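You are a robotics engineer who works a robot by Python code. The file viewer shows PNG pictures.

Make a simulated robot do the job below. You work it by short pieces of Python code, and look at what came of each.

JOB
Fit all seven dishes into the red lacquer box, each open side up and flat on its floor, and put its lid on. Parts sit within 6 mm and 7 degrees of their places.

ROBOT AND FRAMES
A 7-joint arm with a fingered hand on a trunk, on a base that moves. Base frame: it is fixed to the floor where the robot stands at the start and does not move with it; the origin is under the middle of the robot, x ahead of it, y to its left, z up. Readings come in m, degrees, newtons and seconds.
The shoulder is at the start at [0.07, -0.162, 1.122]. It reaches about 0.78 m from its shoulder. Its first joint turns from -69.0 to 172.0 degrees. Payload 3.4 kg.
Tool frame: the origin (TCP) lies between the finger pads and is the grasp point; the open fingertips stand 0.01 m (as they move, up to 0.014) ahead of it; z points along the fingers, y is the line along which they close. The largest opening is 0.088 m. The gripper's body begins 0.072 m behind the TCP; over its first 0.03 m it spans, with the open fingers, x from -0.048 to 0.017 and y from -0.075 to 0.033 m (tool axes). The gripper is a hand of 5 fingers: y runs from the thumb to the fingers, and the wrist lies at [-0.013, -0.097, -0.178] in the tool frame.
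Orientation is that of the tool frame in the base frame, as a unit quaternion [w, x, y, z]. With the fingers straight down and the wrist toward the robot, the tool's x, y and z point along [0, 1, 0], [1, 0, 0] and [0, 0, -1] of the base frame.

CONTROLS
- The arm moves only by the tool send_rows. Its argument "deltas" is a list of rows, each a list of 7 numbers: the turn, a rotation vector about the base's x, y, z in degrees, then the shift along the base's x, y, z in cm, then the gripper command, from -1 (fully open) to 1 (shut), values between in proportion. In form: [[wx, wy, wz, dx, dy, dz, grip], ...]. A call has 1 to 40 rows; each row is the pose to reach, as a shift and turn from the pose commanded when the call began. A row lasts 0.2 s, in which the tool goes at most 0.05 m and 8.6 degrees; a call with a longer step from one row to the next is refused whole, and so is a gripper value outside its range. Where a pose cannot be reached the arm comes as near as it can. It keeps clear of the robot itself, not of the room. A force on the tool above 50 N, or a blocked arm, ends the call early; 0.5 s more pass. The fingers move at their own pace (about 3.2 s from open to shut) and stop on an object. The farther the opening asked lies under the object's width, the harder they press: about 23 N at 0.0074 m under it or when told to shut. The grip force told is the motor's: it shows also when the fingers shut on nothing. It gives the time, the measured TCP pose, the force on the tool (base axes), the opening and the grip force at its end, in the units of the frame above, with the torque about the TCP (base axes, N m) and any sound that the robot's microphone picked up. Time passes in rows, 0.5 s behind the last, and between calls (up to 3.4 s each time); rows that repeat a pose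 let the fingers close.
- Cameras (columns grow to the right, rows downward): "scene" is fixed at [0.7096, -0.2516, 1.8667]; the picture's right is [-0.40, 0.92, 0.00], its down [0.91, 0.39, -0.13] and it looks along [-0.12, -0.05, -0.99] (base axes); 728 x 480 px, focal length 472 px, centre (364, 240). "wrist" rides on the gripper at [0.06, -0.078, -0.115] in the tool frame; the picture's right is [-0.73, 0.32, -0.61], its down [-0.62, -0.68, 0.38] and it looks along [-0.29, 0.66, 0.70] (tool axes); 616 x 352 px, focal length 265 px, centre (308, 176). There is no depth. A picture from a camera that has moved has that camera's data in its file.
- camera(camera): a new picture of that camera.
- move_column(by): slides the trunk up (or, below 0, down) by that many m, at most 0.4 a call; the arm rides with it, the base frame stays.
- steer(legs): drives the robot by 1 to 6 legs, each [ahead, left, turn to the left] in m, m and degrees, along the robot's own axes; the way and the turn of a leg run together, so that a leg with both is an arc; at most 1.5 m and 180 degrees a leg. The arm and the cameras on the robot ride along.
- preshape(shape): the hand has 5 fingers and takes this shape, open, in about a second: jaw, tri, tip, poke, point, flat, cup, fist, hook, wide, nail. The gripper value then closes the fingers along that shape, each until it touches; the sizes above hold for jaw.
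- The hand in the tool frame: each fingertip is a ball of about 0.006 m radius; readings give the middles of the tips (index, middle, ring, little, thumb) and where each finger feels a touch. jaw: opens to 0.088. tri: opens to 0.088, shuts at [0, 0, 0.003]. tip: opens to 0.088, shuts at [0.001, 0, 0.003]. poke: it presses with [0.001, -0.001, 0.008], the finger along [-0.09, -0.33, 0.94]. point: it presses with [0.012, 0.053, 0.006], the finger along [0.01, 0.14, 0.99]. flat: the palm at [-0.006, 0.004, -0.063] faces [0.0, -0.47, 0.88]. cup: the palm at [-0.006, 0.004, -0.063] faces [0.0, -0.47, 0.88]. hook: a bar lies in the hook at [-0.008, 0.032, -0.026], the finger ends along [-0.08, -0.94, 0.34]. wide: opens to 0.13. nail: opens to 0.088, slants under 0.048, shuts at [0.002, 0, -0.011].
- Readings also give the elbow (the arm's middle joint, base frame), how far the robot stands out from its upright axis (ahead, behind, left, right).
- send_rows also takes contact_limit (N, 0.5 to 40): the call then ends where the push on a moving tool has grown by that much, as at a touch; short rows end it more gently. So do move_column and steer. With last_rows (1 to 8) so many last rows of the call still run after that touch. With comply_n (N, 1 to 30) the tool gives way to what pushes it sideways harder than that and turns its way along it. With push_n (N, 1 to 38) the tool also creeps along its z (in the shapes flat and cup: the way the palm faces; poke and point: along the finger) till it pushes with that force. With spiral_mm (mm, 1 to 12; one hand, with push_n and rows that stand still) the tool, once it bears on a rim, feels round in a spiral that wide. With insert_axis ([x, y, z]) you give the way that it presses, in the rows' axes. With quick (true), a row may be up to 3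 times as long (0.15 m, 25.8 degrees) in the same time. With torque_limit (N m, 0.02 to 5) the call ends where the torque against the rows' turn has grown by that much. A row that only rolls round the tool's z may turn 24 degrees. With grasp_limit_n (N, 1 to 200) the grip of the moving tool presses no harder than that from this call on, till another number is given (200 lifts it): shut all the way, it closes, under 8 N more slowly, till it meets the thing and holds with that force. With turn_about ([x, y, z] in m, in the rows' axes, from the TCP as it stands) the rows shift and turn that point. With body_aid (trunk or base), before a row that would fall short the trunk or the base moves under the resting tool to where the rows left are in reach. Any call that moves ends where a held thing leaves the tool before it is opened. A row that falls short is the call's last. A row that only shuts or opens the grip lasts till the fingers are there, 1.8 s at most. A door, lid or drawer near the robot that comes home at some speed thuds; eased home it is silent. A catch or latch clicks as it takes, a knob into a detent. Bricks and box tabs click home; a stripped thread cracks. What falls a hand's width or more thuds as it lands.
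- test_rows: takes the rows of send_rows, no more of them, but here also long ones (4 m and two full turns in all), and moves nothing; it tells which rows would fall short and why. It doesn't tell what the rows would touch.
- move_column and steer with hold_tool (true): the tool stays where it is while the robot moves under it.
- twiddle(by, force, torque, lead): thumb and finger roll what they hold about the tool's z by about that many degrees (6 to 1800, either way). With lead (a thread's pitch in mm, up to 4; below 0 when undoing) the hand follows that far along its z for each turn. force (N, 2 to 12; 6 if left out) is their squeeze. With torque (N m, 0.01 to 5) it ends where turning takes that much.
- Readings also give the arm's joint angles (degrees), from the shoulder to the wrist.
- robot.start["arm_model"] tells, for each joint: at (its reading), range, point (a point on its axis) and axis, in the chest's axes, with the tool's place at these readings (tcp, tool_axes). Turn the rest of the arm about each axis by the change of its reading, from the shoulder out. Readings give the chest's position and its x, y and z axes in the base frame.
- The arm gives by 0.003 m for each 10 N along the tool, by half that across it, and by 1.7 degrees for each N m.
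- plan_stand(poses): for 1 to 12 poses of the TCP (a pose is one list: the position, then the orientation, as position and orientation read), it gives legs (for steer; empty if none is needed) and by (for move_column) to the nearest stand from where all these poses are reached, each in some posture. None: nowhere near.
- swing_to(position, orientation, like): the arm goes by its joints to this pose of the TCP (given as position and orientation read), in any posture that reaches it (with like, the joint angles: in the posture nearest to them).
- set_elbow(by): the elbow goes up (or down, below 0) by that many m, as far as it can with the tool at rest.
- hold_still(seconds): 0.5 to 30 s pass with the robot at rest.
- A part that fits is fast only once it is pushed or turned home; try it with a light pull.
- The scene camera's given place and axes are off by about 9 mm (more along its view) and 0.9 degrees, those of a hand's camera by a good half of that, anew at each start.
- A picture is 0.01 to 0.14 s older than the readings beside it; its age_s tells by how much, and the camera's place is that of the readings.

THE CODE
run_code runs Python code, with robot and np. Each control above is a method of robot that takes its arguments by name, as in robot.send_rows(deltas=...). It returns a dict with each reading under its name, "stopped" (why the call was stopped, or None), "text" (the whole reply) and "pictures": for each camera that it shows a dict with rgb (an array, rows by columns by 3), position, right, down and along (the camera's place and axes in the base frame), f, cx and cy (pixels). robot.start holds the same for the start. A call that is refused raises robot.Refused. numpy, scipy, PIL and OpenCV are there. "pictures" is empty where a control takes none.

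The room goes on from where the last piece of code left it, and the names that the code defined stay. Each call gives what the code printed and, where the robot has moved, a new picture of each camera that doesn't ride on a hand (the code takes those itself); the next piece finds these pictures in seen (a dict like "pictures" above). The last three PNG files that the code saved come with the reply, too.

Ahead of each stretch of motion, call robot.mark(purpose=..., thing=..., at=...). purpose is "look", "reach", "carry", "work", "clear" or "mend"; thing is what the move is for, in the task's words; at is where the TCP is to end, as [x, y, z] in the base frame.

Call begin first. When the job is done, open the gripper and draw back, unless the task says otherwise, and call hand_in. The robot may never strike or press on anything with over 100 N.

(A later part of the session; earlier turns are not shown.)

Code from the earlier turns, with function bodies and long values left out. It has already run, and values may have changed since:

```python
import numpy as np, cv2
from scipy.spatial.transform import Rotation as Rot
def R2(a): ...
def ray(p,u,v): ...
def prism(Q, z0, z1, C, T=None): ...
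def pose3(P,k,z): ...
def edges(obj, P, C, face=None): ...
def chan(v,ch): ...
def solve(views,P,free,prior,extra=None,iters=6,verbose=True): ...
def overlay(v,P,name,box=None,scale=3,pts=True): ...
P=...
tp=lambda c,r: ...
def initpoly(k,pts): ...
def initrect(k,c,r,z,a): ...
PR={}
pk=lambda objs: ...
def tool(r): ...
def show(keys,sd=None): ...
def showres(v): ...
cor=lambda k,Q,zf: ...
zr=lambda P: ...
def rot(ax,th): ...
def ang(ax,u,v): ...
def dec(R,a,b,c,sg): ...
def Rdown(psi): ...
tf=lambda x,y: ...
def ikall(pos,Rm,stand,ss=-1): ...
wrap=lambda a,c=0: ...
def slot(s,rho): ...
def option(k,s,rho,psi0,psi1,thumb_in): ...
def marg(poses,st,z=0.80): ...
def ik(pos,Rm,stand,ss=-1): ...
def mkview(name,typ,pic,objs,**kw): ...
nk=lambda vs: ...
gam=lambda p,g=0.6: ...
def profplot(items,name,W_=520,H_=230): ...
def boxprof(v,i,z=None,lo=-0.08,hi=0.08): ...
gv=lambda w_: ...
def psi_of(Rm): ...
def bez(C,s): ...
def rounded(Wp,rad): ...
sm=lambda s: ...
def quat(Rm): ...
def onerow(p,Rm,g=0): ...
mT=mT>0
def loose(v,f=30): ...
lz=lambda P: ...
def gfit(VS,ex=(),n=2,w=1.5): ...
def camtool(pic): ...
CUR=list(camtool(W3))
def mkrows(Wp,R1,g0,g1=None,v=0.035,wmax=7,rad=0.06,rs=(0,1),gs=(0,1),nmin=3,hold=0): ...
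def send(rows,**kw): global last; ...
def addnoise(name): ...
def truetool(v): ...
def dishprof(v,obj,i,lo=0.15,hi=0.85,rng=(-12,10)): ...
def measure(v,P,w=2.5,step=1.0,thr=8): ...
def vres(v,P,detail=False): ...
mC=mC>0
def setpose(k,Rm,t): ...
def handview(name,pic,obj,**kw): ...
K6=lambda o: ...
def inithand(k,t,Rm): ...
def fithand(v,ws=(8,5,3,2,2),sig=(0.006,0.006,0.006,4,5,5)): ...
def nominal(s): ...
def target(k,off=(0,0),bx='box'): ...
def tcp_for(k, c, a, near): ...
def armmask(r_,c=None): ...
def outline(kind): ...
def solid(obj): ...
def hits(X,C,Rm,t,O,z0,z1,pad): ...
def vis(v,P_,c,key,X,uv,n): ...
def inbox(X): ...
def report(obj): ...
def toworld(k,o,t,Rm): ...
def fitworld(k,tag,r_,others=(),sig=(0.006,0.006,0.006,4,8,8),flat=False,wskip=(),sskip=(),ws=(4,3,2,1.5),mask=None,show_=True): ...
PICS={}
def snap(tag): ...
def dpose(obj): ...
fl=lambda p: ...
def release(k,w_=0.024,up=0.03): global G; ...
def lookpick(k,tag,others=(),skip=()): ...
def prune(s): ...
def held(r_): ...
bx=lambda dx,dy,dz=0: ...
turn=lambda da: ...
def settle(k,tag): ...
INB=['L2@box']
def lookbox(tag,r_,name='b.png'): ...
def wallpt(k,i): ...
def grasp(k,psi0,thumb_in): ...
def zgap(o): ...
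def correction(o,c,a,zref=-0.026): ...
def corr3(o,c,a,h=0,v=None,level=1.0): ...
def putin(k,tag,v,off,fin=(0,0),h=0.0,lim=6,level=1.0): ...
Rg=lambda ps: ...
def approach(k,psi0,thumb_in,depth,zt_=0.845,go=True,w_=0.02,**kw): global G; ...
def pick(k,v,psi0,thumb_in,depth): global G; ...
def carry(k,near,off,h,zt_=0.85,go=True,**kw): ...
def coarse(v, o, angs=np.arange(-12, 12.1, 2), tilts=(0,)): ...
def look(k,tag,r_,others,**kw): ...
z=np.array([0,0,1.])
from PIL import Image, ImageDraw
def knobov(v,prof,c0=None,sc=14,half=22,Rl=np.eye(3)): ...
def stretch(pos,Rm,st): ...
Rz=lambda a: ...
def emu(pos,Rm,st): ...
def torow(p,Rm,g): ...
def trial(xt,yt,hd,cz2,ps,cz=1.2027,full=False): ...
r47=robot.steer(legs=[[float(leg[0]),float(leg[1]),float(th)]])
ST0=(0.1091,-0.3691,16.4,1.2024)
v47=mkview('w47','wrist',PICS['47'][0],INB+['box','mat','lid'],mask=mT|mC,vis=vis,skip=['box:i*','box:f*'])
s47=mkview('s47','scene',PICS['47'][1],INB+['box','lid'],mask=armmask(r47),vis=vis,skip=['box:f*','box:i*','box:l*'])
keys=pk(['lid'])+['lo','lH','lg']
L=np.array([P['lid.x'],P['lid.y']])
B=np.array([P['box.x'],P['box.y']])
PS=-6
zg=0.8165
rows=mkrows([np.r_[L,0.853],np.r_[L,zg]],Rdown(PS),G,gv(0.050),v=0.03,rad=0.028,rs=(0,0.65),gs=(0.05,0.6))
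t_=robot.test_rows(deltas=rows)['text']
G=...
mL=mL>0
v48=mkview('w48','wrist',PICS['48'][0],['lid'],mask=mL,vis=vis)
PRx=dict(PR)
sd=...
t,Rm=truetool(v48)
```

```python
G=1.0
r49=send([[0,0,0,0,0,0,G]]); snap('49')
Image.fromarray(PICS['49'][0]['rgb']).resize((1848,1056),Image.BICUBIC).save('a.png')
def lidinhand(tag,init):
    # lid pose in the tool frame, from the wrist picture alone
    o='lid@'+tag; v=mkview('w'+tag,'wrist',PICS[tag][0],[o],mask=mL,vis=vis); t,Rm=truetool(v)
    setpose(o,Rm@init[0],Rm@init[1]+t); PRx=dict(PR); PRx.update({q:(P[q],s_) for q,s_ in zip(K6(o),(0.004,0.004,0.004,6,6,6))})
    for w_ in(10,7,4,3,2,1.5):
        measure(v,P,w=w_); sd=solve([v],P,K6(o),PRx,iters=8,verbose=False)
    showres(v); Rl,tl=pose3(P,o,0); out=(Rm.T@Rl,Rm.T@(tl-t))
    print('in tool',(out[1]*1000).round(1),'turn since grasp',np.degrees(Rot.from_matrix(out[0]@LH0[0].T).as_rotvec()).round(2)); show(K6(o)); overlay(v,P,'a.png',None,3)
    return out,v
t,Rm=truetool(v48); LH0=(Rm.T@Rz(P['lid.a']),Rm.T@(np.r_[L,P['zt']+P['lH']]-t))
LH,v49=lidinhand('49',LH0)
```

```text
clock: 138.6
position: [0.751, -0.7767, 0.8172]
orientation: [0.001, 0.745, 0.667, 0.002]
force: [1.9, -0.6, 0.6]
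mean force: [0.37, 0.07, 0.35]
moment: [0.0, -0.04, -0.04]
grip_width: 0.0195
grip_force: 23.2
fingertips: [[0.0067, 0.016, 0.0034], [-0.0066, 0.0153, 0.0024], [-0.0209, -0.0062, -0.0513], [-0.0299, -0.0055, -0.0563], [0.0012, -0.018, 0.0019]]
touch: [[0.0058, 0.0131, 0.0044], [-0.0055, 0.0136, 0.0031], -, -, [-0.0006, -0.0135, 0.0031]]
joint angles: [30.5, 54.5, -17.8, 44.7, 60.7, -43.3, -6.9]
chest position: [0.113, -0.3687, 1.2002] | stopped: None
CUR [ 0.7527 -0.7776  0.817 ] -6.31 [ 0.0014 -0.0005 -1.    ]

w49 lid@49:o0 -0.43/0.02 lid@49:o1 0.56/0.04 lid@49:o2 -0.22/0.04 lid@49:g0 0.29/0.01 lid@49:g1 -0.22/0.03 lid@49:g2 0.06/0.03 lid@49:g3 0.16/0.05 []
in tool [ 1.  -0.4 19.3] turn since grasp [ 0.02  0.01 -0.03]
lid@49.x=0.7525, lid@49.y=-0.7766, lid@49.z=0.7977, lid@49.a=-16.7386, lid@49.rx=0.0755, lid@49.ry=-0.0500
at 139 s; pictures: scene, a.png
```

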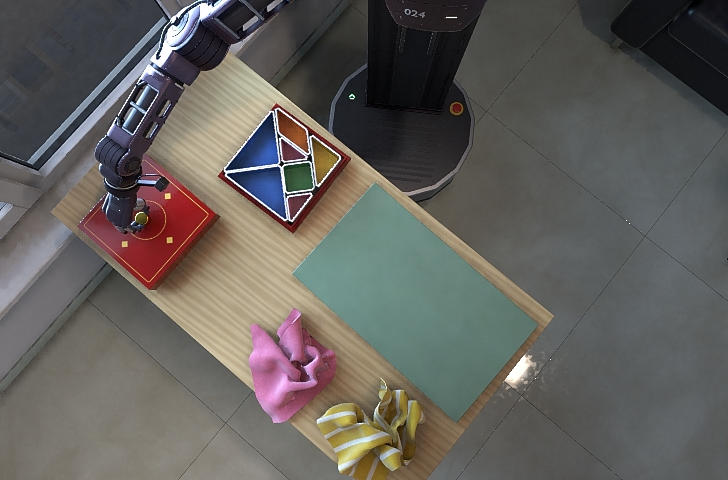

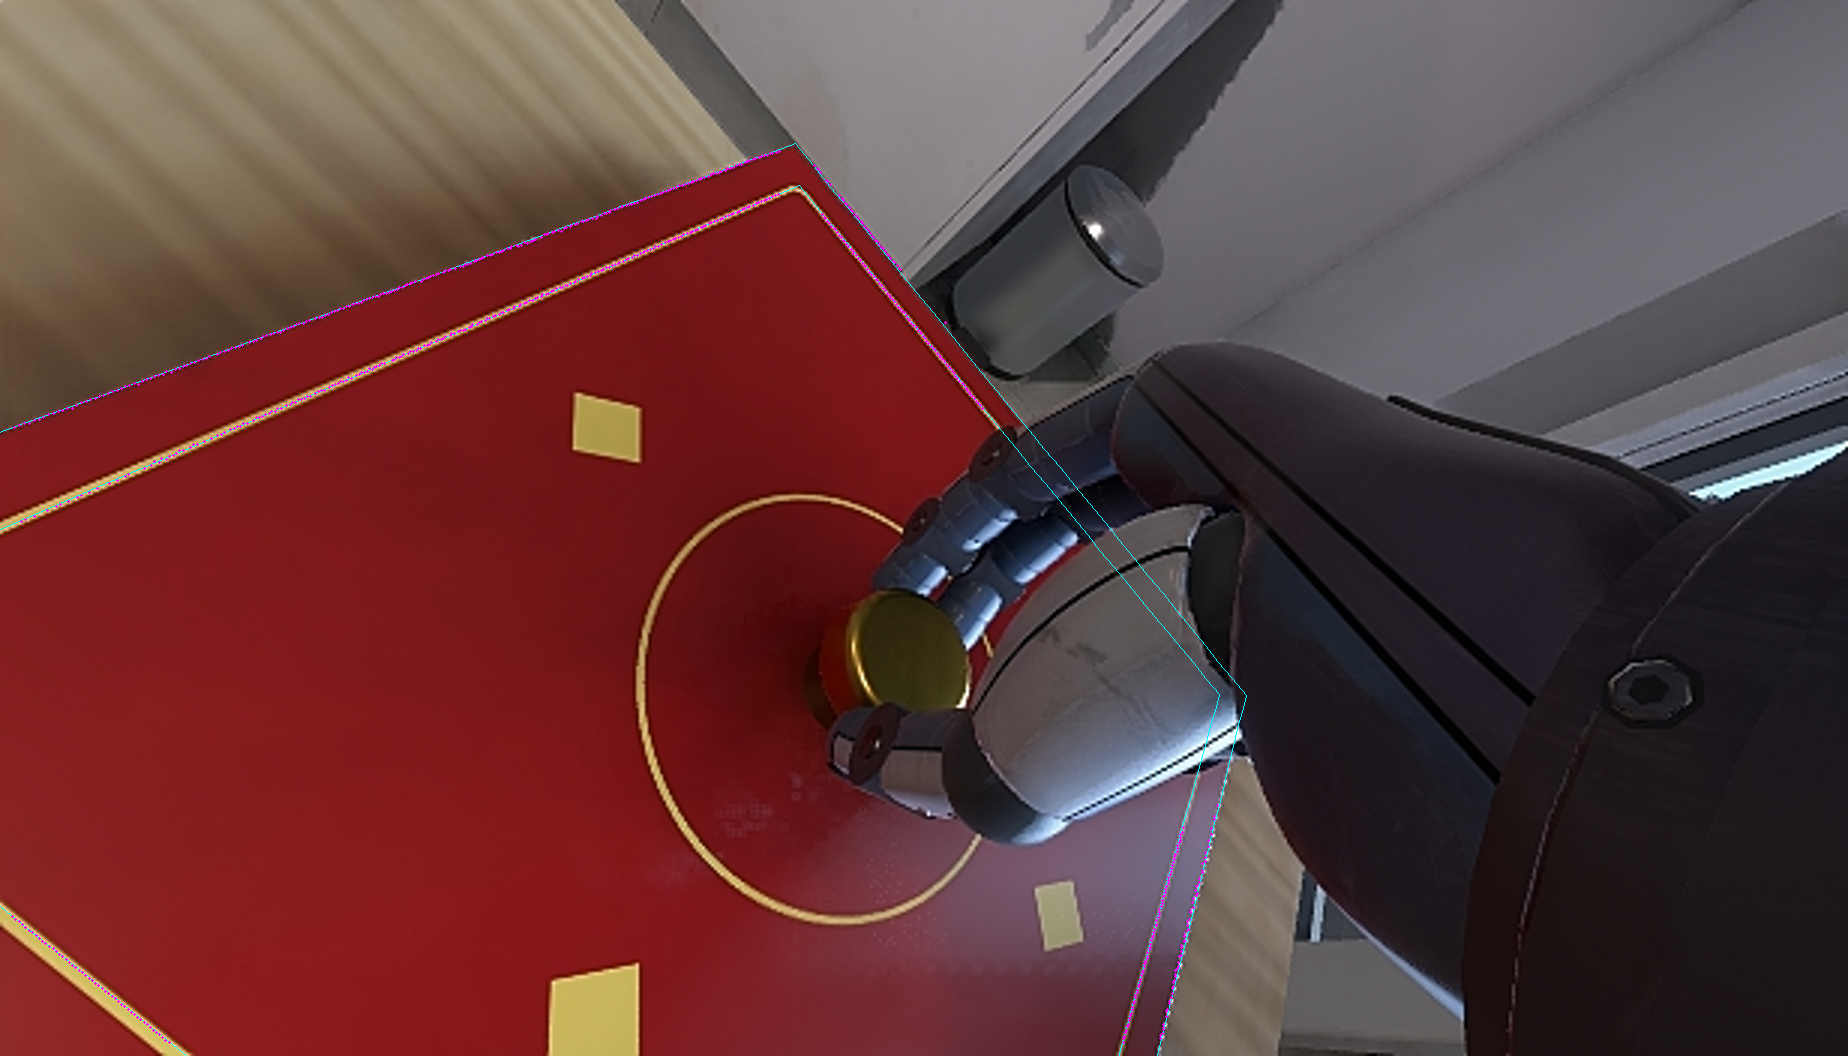

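```python
robot.mark(purpose='carry',thing='lid',at=fl([*B,0.828]))
r50=robot.move_column(by=0.065); print(r50['text'],r50['stopped'])
CUR[:]=camtool(robot.camera(camera='wrist')['pictures']['wrist']); print(CUR[0],psi_of(CUR[1]))
snap('50'); LH,v50=lidinhand('50',LH)
```

```text
clock: 139.9
position: [0.7532, -0.7765, 0.8804]
orientation: [0.001, 0.744, 0.668, 0.001]
force: [-0.2, -1.4, -2.9]
moment: [0.01, 0.03, 0.0]
grip_width: 0.0188
grip_force: 23.3
shape: tri
fingertips: [[0.0067, 0.016, 0.0034], [-0.0066, 0.0153, 0.0024], [-0.0214, -0.0061, -0.055], [-0.0305, -0.0044, -0.0601], [0.0, -0.0172, 0.0025]]
touch: [[0.0071, 0.013, 0.0041], [-0.0057, 0.0133, 0.0033], -, -, [-0.0004, -0.0142, 0.0026]]
joint angles: [30.8, 54.4, -18.1, 44.3, 60.9, -43.2, -7.1]
elbow: [0.4077, -0.7048, 1.1193]
trunk travel left (down, up): [-0.753, 0.187]
robot x, y, heading: [0.1091, -0.3692, 16.4]
stands out: [0.544, 0.261, 0.261, 0.631]
chest position: [0.1132, -0.3709, 1.2665]
chest axes: [[0.9591, 0.2832, -0.0009], [-0.2832, 0.9591, 0.0031], [0.0017, -0.0027, 1.0]] None
[ 0.7519 -0.7772  0.8801] -6.263731329868465
w50 lid@50:o0 -0.20/0.07 lid@50:o1 -0.17/0.03 lid@50:o2 0.05/0.04 lid@50:g0 0.45/0.01 lid@50:g1 0.09/0.02 lid@50:g2 0.17/0.07 lid@50:g3 -0.23/0.02 []
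in tool [ 0.4 -0.7 19.9] turn since grasp [ 0.13 -1.08 -1.64]
lid@50.x=0.7513, lid@50.y=-0.7767, lid@50.z=0.8602, lid@50.a=-15.0768, lid@50.rx=-0.9801, lid@50.ry=0.3002
at 140 s; pictures: scene, a.png
```

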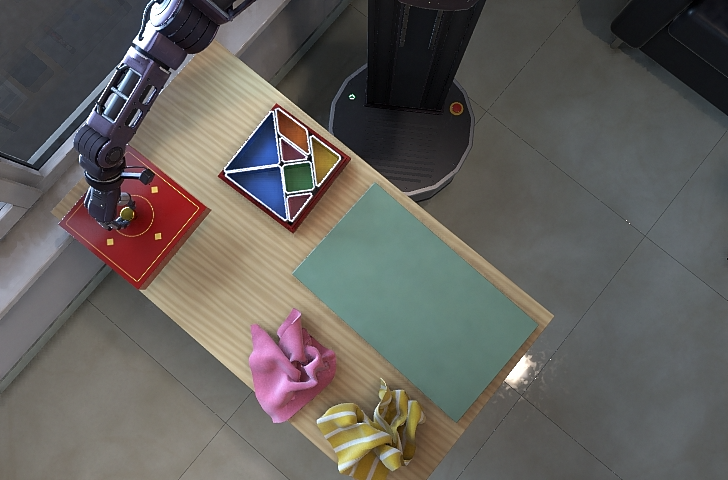

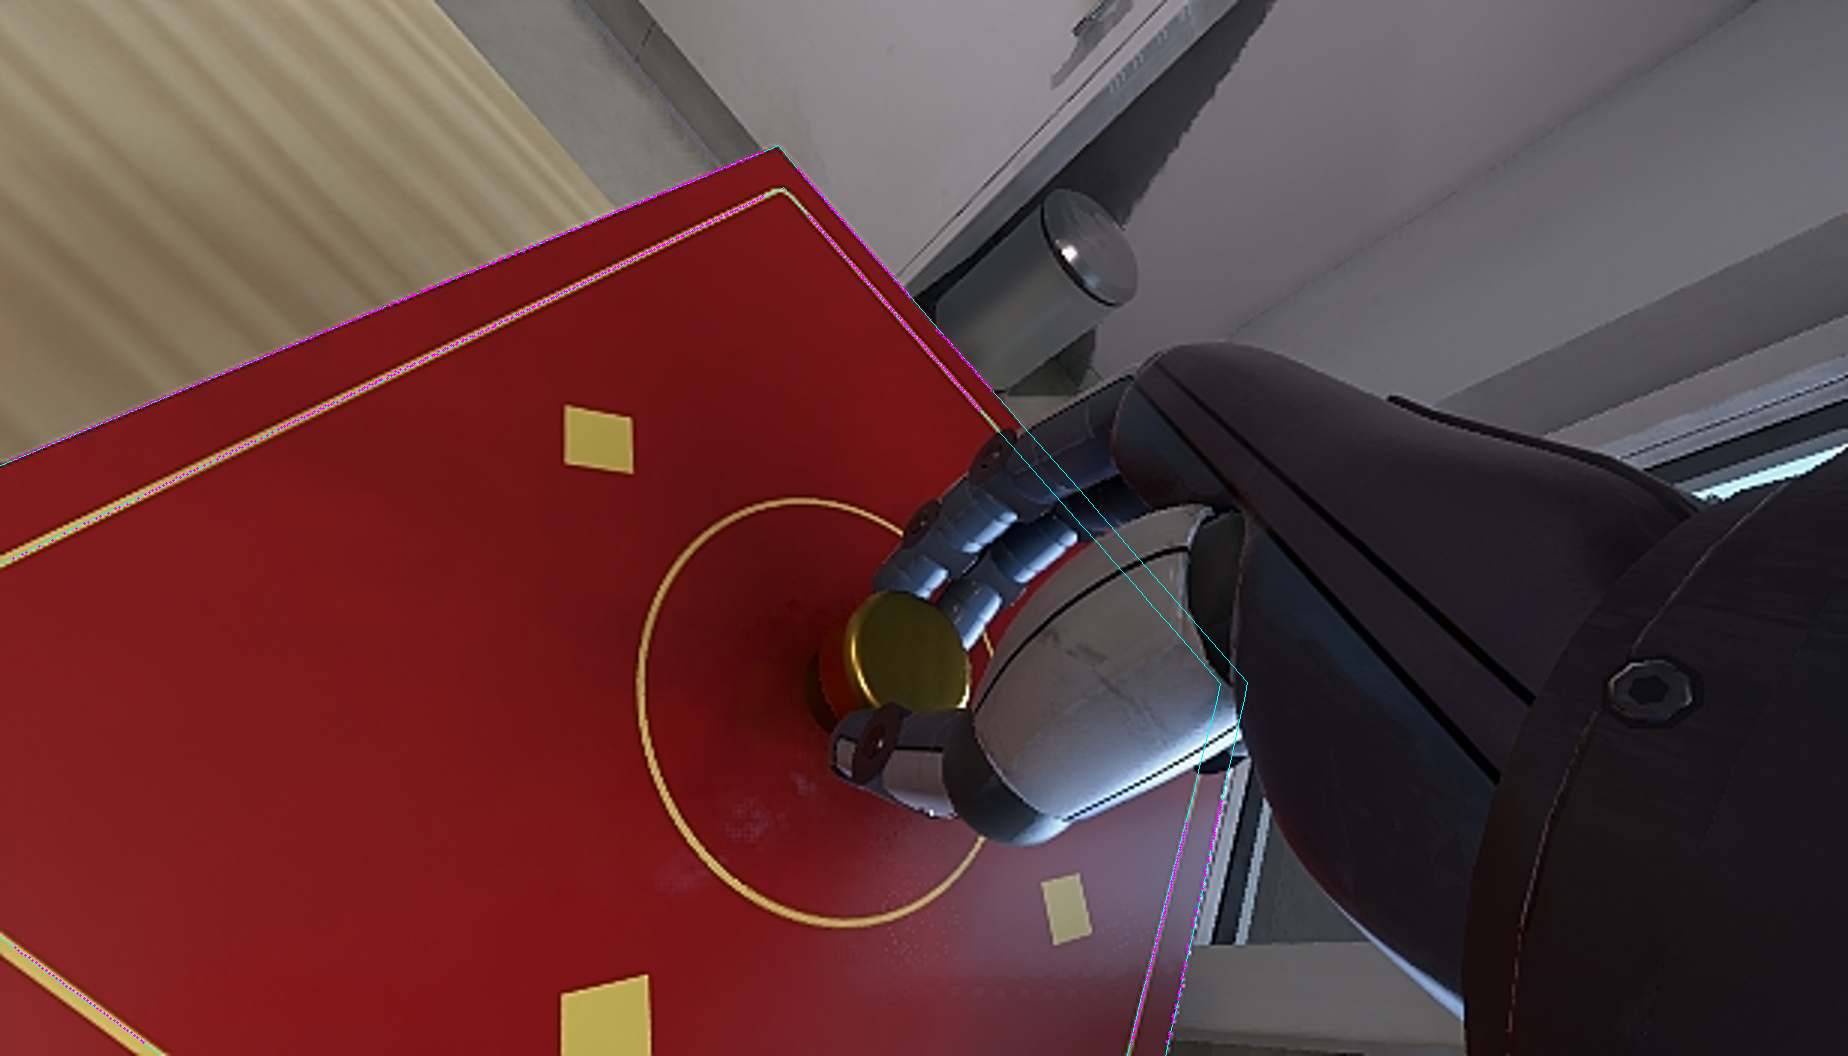

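```python
def lidcorr(o,v,ztop,level=1.0,off=(0,0)):
    Rl,tl=pose3(P,o,0); t=truetool(v)[0]
    dR=Rz(P['box.a']-P[o+'.a'])@Rot.from_rotvec(-level*np.radians([P[o+'.rx'],P[o+'.ry'],0])).as_matrix()
    p=np.r_[np.array([P['box.x'],P['box.y']])+R2(P['box.a'])@np.array(off)/1000,ztop]+dR@(t-tl)
    return CUR[0]+(p-t),dR@CUR[1]
p,R_=lidcorr('lid@50',v50,0.849,0.7)
rows=mkrows([p+(CUR[0]-p)*[0.15,0.15,1],p],R_,G,v=0.028,rad=0.04,rs=(0,0.7))
t_=robot.test_rows(deltas=rows)['text']; print(t_,len(rows),np.round(rows[-1],2))
if t_.startswith('every'):
    r51=send(rows); snap('51'); LH,v51=lidinhand('51',LH)
```

```text
every row is in reach
fingertips at the last pose, as now bent (base frame): [[0.528, -0.539, 0.866], [0.527, -0.553, 0.867], [0.505, -0.566, 0.925], [0.505, -0.576, 0.929], [0.494, -0.543, 0.868]] 18 [  0.69  -0.2    1.19 -24.02  23.21  -1.12   1.  ]
clock: 144.8
position: [0.5119, -0.545, 0.8701]
orientation: [-0.004, 0.736, 0.677, 0.004]
force: [0.2, -0.3, -1.2]
moment: [-0.02, 0.03, 0.04]
grip_width: 0.0175
grip_force: 22.2
fingertips: [[0.0096, 0.0156, 0.0046], [-0.0098, 0.0137, 0.0029], [-0.0208, -0.004, -0.0551], [-0.0305, -0.0044, -0.0601], [0.001, -0.0163, 0.0021]]
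touch: [[0.0082, 0.0135, 0.0038], [-0.0075, 0.012, 0.0038], -, -, [0.0002, -0.0143, 0.0036]]
joint angles: [-24.1, 49.5, -8.1, 130.5, 7.5, -69.8, 61.4]
chest position: [0.1111, -0.3696, 1.2664] | stopped: None
CUR [ 0.5114 -0.5466  0.8707] -4.87 [-0.0027  0.0115 -0.9999]

w51 lid@51:o0 -0.25/0.08 lid@51:o1 -0.14/0.01 lid@51:o2 -0.01/0.05 lid@51:g0 0.42/0.02 lid@51:g1 0.11/0.01 lid@51:g2 0.11/0.07 lid@51:g3 -0.09/0.02 []
in tool [ 1.3 -0.6 20.1] turn since grasp [ 0.83 -0.91 -1.59]
lid@51.x=0.5108, lid@51.y=-0.5451, lid@51.z=0.8506, lid@51.a=-13.7256, lid@51.rx=-0.0934, lid@51.ry=1.0602
at 145 s; pictures: scene, a.png
```

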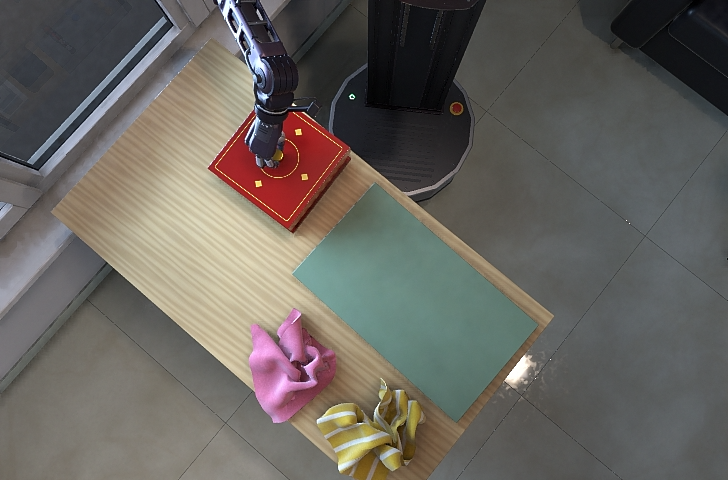

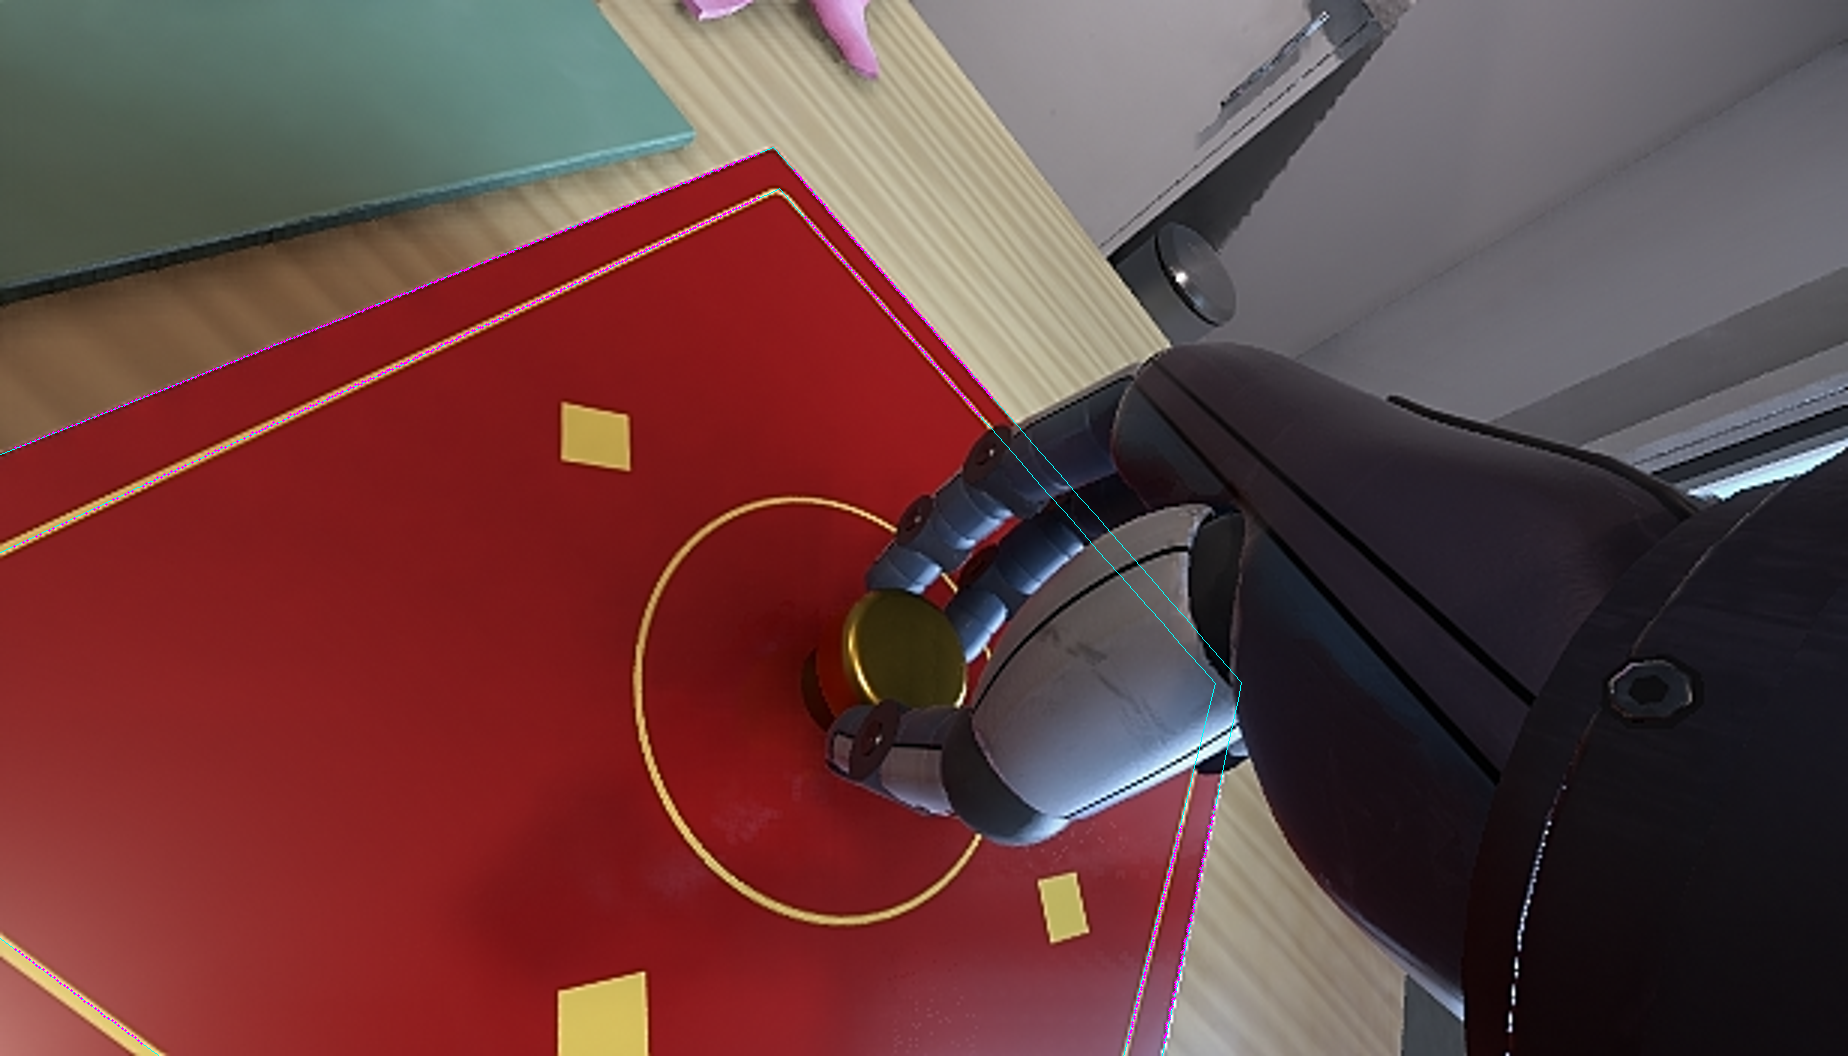

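```python
def lidworld(tag,r_,mask=None):
    o='lid@'+tag
    v=mkview('w'+tag,'wrist',PICS[tag][0],[o,'mat'],mask=mL if mask is None else mask,vis=vis)
    s=mkview('s'+tag,'scene',PICS[tag][1],[o,'box'],mask=armmask(r_),vis=vis,skip=['box:f*','box:i*','box:l*','box:s*'])
    PRx=dict(PR); PRx.update({q:(P[q],s_) for q,s_ in zip(K6(o),(0.004,0.004,0.004,3,3,3))})
    for w_ in(4,3,2,1.5):
        measure(v,P,w=w_); measure(s,P,w=min(w_,2))
        for key in list(s['obs']):
            if key.startswith(o+':o'): del s['obs'][key]
        sd=solve([v,s],P,K6(o)+nk([v]),PRx,iters=10,verbose=False)
    show(sd,sd); showres(v); showres(s)
    Rl,tl=pose3(P,o,0); print('angle off',round(P[o+'.a']-P['box.a'],2),'bottom centre',inbox((tl-Rl[:,2]*P['lH'])[:2]).round(2))
    for sx,sy in((1,1),(1,-1),(-1,-1),(-1,1)):
        X=tl+Rl@[sx*P['lo']/2,sy*P['lo']/2,-P['lH']]; print((sx,sy),(inbox(X[:2])-np.array([sx,sy])*P['lo']*500).round(1),round((X[2]-P['zt'])*1000,1))
    overlay(v,P,'a.png',None,3); overlay(s,P,'b.png',(200,80,360,240),6)
    return v,s
v51,s51=lidworld('51',r51)
```

```text
lid@51.x=0.5104(0.0002), lid@51.y=-0.5446(0.0002), lid@51.z=0.8502(0.0005), lid@51.a=-13.5814(0.0576), lid@51.rx=-0.0327(0.1345), lid@51.ry=1.0553(0.0984), w51.r0=0.0823(0.0731), w51.r1=-0.0285(0.0923), w51.r2=-0.0350(0.0867), w51.t0=-0.0006(0.0004), w51.t1=0.0005(0.0005), w51.t2=-0.0002(0.0004)
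w51 lid@51:o0 -0.14/0.12 lid@51:o1 -0.12/0.00 lid@51:o2 -0.24/0.06 lid@51:g0 0.50/0.01 lid@51:g1 0.14/0.01 lid@51:g2 -0.08/0.03 lid@51:g3 -0.46/0.05 mat:o0 -0.24/0.01 mat:o1 -0.11/0.00 []
s51 lid@51:g0 -0.19/0.02 lid@51:g1 -0.10/0.02 lid@51:g2 0.03/0.03 lid@51:g3 0.05/0.02 box:o2 -0.07/0.04 []
angle off 0.3 bottom centre [-1.32 -0.51]
(1, 1) [-1.9  0.1] 49.8
(1, -1) [-0.7  0.1] 50.9
(-1, -1) [-0.7 -1.1] 54.9
(-1, 1) [-1.9 -1.1] 53.8
at 145 s; pictures: a.png, b.png
```

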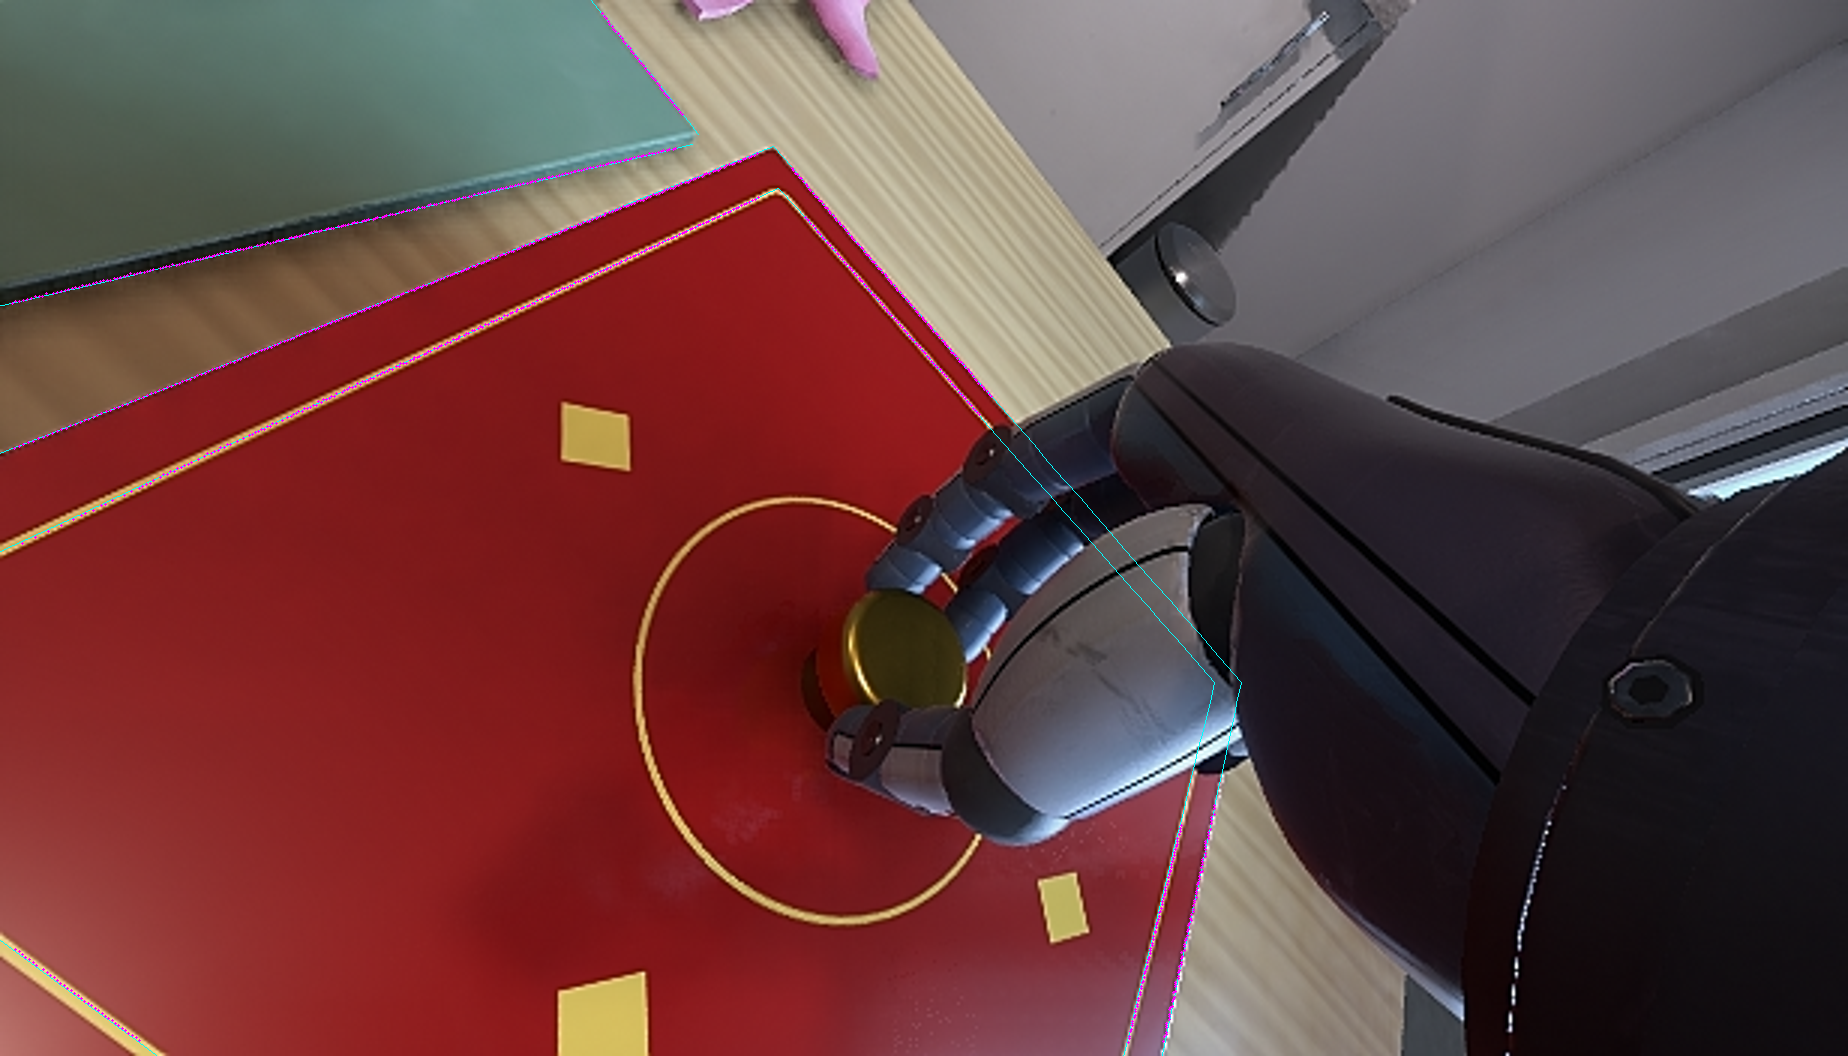

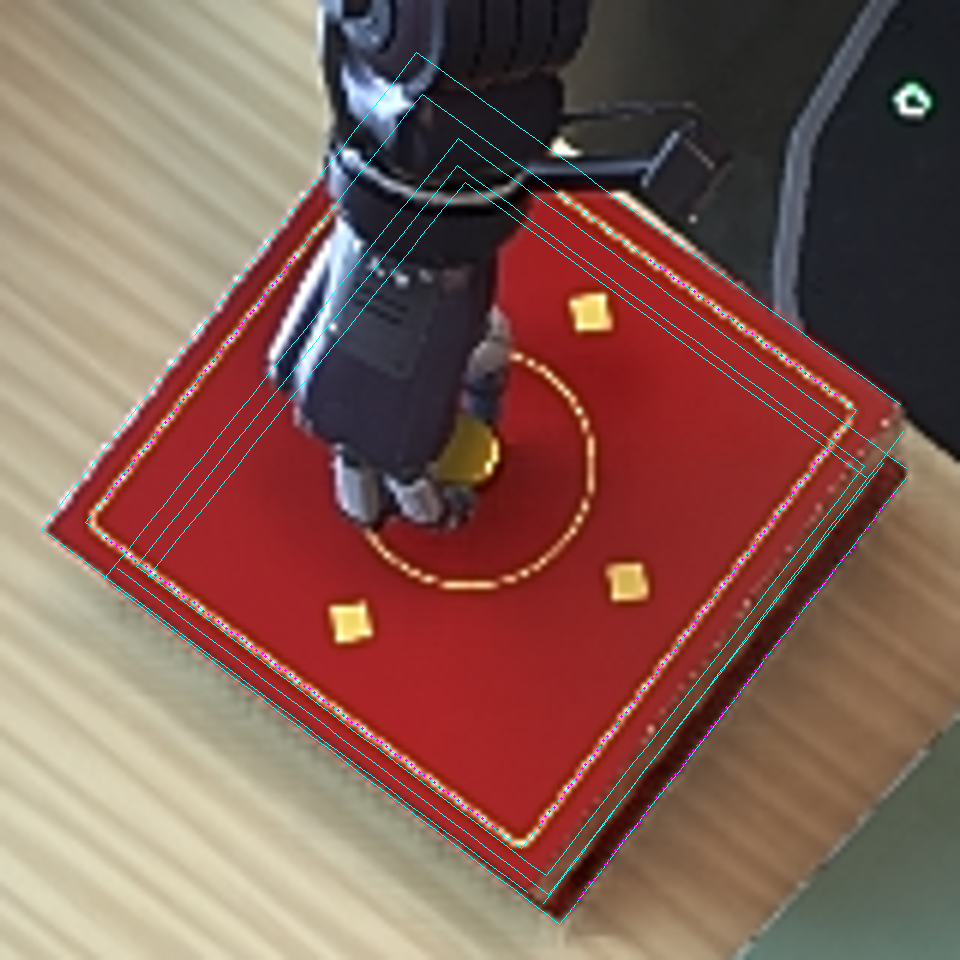

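```python
p,R_=lidcorr('lid@51',v51,P['zt']+0.026+P['lH'],1.0)
dz=CUR[0][2]-p[2]
rows=mkrows([p+z*(dz-0.010),p],R_,G,v=0.006,rs=(0,0.5),rad=0.003)
t_=robot.test_rows(deltas=rows)['text']; print(t_,len(rows),np.round(rows[-1],2))
if t_.startswith('every'):
    r52=send(rows,contact_limit=5); snap('52'); LH,v52=lidinhand('52',LH); v52,s52=lidworld('52',r52)
```

```text
every row is in reach
fingertips at the last pose, as now bent (base frame): [[0.529, -0.536, 0.84], [0.525, -0.555, 0.841], [0.505, -0.566, 0.898], [0.504, -0.576, 0.903], [0.495, -0.542, 0.841]] 7 [ 0.03 -1.06 -0.3   0.04  0.01 -2.63  1.  ]
clock: 146.5
position: [0.5125, -0.5438, 0.8434]
orientation: [0.002, 0.736, 0.677, 0.015]
force: [0.7, -0.1, -3.2]
moment: [-0.02, -0.01, -0.02]
grip_width: 0.0167
grip_force: 22.1
fingertips: [[0.0115, 0.0149, 0.0037], [-0.0086, 0.0146, 0.0033], [-0.0208, -0.004, -0.0551], [-0.0305, -0.0044, -0.0601], [0.001, -0.0163, 0.0021]]
touch: [[0.0094, 0.0129, 0.0044], [-0.0056, 0.0123, 0.0038], -, -, [0.0008, -0.0141, 0.0033]]
joint angles: [-24.6, 46.2, -10.0, 125.9, 2.6, -64.5, 61.4]
chest position: [0.111, -0.3695, 1.2664] | stopped: None
CUR [ 0.5131 -0.5452  0.8439] -4.89 [ 0.0219  0.0168 -0.9996]

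w52 lid@52:o0 -0.24/0.08 lid@52:o1 -0.12/0.00 lid@52:o2 -0.01/0.04 lid@52:g0 0.42/0.01 lid@52:g1 0.08/0.00 lid@52:g2 0.14/0.06 lid@52:g3 -0.13/0.02 []
in tool [ 2.  -0.6 20.3] turn since grasp [ 2.01 -0.27 -2.41]
lid@52.x=0.5131, lid@52.y=-0.5428, lid@52.z=0.8236, lid@52.a=-12.9085, lid@52.rx=0.9124, lid@52.ry=0.7892
lid@52.x=0.5116(0.0003), lid@52.y=-0.5427(0.0002), lid@52.z=0.8244(0.0004), lid@52.a=-12.9746(0.0588), lid@52.rx=0.8608(0.1388), lid@52.ry=0.7444(0.0961), w52.r0=-0.0258(0.0711), w52.r1=0.0522(0.0953), w52.r2=0.0081(0.0925), w52.t0=-0.0001(0.0004), w52.t1=0.0006(0.0005), w52.t2=-0.0014(0.0004)
w52 lid@52:o0 -0.27/0.06 lid@52:o1 -0.12/0.00 lid@52:o2 0.04/0.04 lid@52:g0 0.37/0.03 lid@52:g1 0.10/0.00 lid@52:g2 0.17/0.09 lid@52:g3 -0.59/0.02 mat:o0 0.05/0.01 mat:o1 -0.02/0.04 []
s52 lid@52:g0 0.03/0.03 lid@52:g1 -0.10/0.02 lid@52:g2 0.02/0.02 lid@52:g3 0.04/0.00 box:o2 -0.37/0.10 []
angle off 0.91 bottom centre [-0.56  2.2 ]
(1, 1) [-2.4  4. ] 25.9
(1, -1) [1.2 4. ] 23.3
(-1, -1) [1.2 0.4] 26.9
(-1, 1) [-2.3  0.4] 29.5
at 146 s; pictures: scene, a.png, b.png
```

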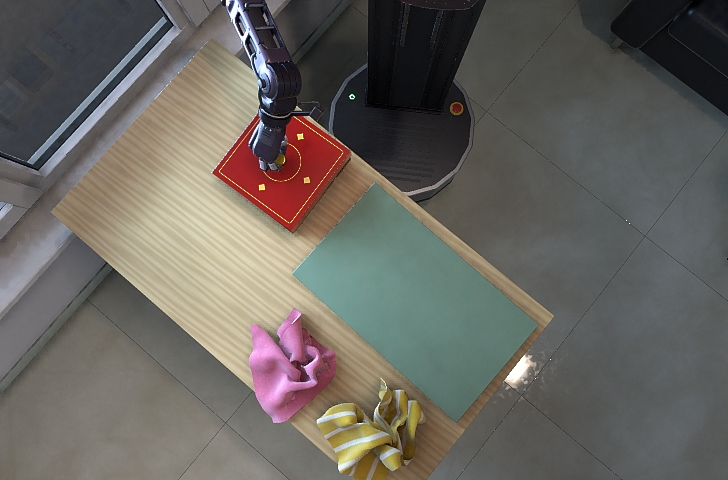

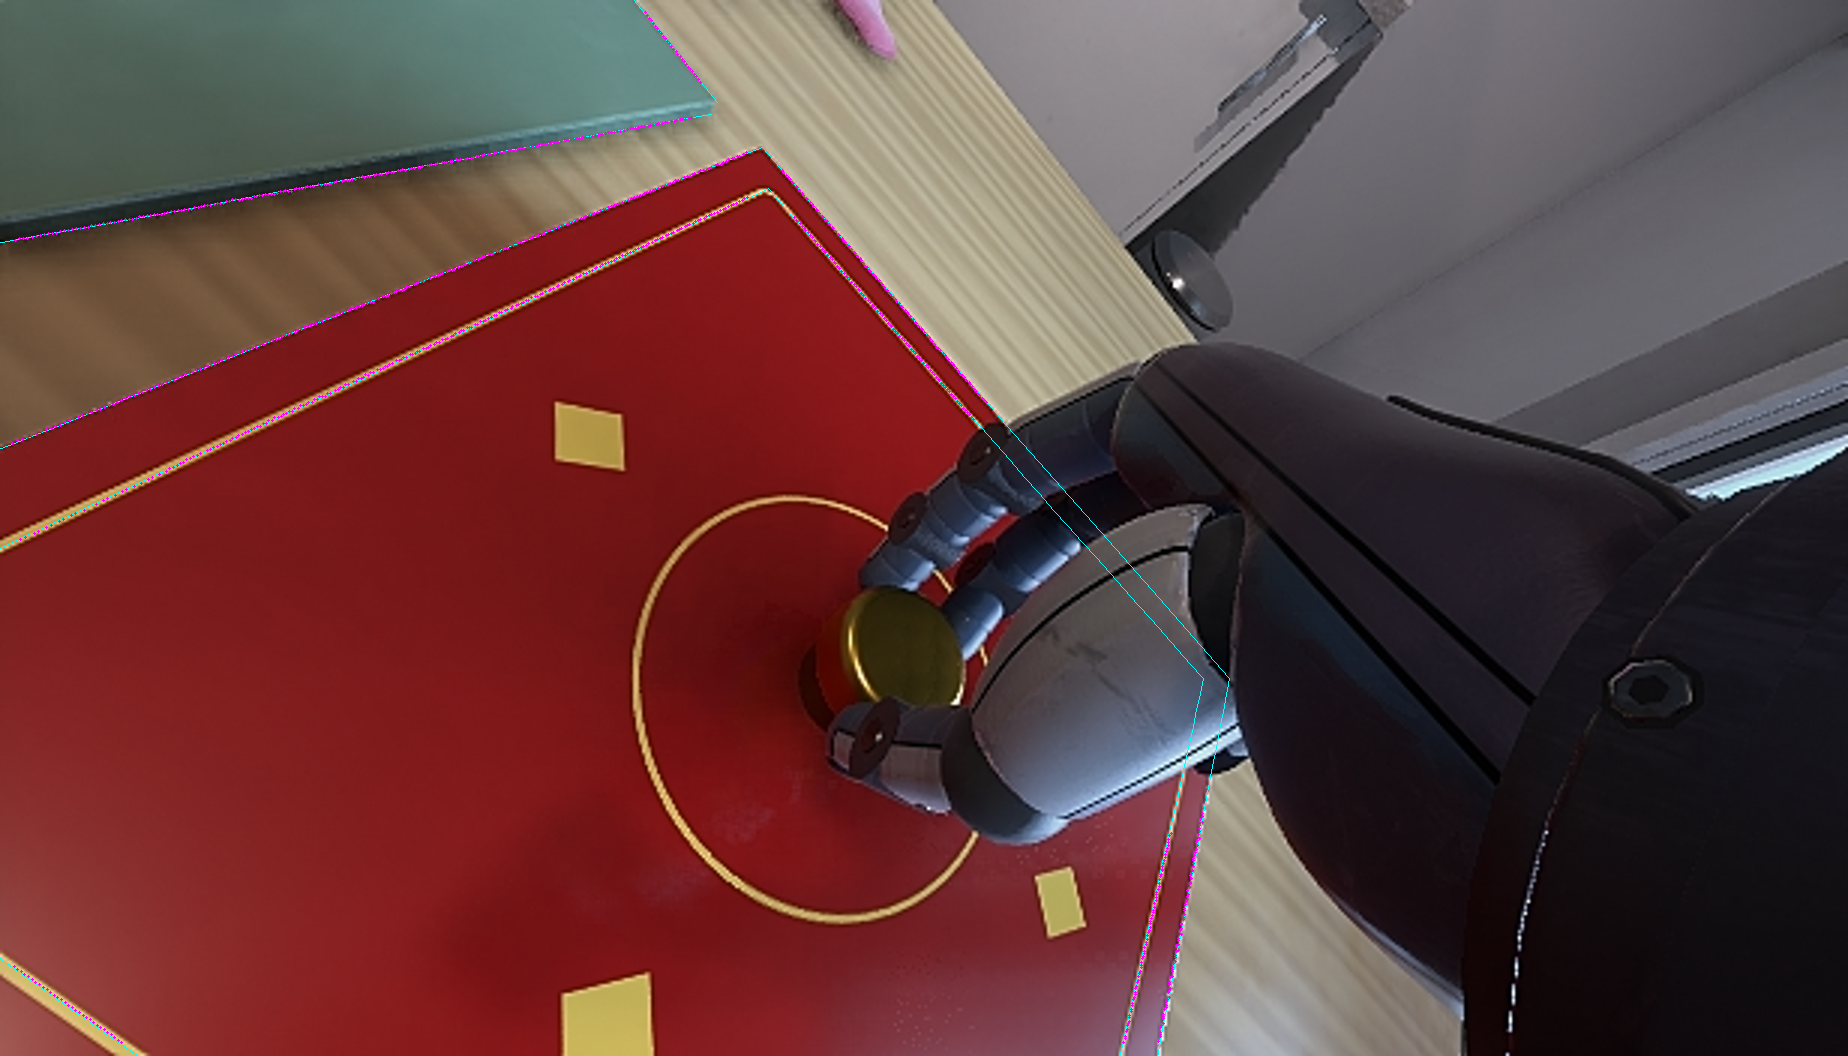

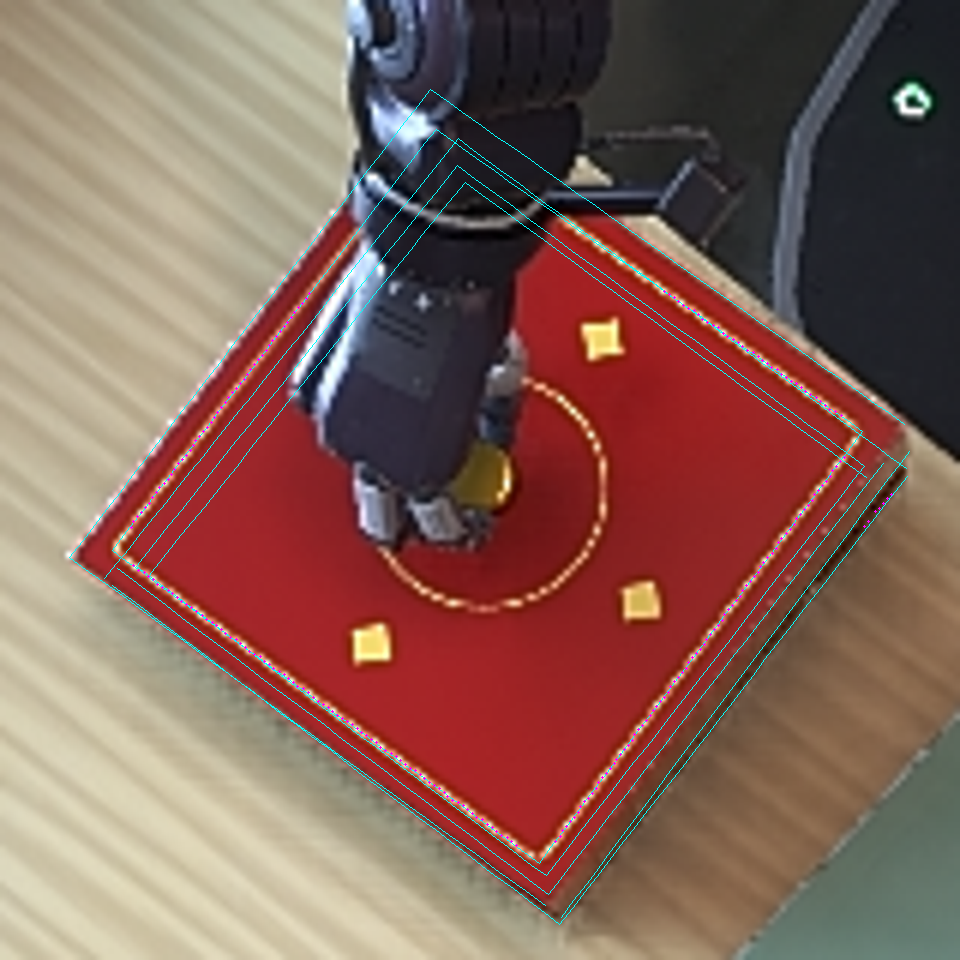

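```python
p,R_=lidcorr('lid@52',v52,P['zt']+P['bS']+P['lH']-0.001,1.0,off=(0,-0.3)); R_=Rz(-0.2)@R_
rv=np.degrees(Rot.from_matrix(R_@CUR[1].T).as_rotvec()); d=(p-CUR[0])*100; print(rv,d)
rows=[[*(rv*f),d[0]*f,d[1]*f,d[2]*g,G] for f,g in((0.6,0.01),(1,0.06),(1,0.2),(1,0.45),(1,0.7),(1,0.9),(1,1))]
rows=np.array(rows).tolist()
t_=robot.test_rows(deltas=rows)['text']; print(t_)
if t_.startswith('every'):
    r53=send(rows,contact_limit=7); snap('53'); LH,v53=lidinhand('53',LH); v53,s53=lidworld('53',r53)
```

```text
[-0.868  -0.736  -1.1104] [-0.0811 -0.1729 -1.6505]
every row is in reach
fingertips at the last pose, as now bent (base frame): [[0.527, -0.537, 0.824], [0.525, -0.556, 0.825], [0.503, -0.566, 0.882], [0.502, -0.576, 0.887], [0.494, -0.543, 0.824]]
clock: 148.2
position: [0.5104, -0.545, 0.8289]
orientation: [0.013, 0.743, 0.669, 0.013]
force: [0.5, 0.3, 4.5]
moment: [-0.03, 0.0, 0.02]
grip_width: 0.0167
grip_force: 22.6
fingertips: [[0.0098, 0.0142, 0.0038], [-0.0086, 0.0146, 0.0033], [-0.0208, -0.004, -0.0551], [-0.0305, -0.0044, -0.0601], [0.001, -0.0163, 0.0021]]
touch: [[0.0078, 0.0132, 0.0052], [-0.0057, 0.0125, 0.0041], -, -, [0.0008, -0.0138, 0.0023]]
joint angles: [-24.3, 43.6, -11.2, 123.2, -1.2, -63.5, 61.7]
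chest position: [0.1104, -0.3681, 1.2673] | stopped: None
CUR [ 0.5103 -0.5451  0.8304] -6.08 [ 0.0328 -0.0025 -0.9995]

w53 lid@53:o0 -0.24/0.12 lid@53:o1 -0.13/0.00 lid@53:o2 -0.01/0.04 lid@53:g0 0.43/0.02 lid@53:g1 0.10/0.00 lid@53:g2 0.14/0.06 lid@53:g3 -0.12/0.01 []
in tool [ 1.9 -0.7 20. ] turn since grasp [ 1.82 -0.06 -2.16]
lid@53.x=0.5105, lid@53.y=-0.5432, lid@53.z=0.8103, lid@53.a=-14.3762, lid@53.rx=0.0444, lid@53.ry=-0.0456
lid@53.x=0.5106(0.0003), lid@53.y=-0.5444(0.0002), lid@53.z=0.8097(0.0004), lid@53.a=-14.3991(0.0585), lid@53.rx=-0.0961(0.1456), lid@53.ry=-0.0228(0.0953), w53.r0=-0.0702(0.0707), w53.r1=0.1001(0.0981), w53.r2=-0.0791(0.0987), w53.t0=0.0002(0.0004), w53.t1=0.0006(0.0005), w53.t2=0.0009(0.0004)
w53 lid@53:o0 -0.23/0.12 lid@53:o1 -0.14/0.00 lid@53:o2 0.01/0.06 lid@53:g0 0.44/0.03 lid@53:g1 0.09/0.00 lid@53:g2 0.13/0.08 lid@53:g3 -0.02/0.02 mat:o0 -0.04/0.01 mat:o1 0.01/0.02 []
s53 lid@53:g0 -0.00/0.00 lid@53:g1 -0.01/0.00 lid@53:g2 -0.01/0.01 lid@53:g3 -0.06/0.01 []
angle off -0.51 bottom centre [-0.47 -0.17]
(1, 1) [ 0.5 -1.2] 11.7
(1, -1) [-1.5 -1.2] 12.0
(-1, -1) [-1.5  0.8] 11.8
(-1, 1) [0.5 0.8] 11.5
at 148 s; pictures: scene, a.png, b.png
```

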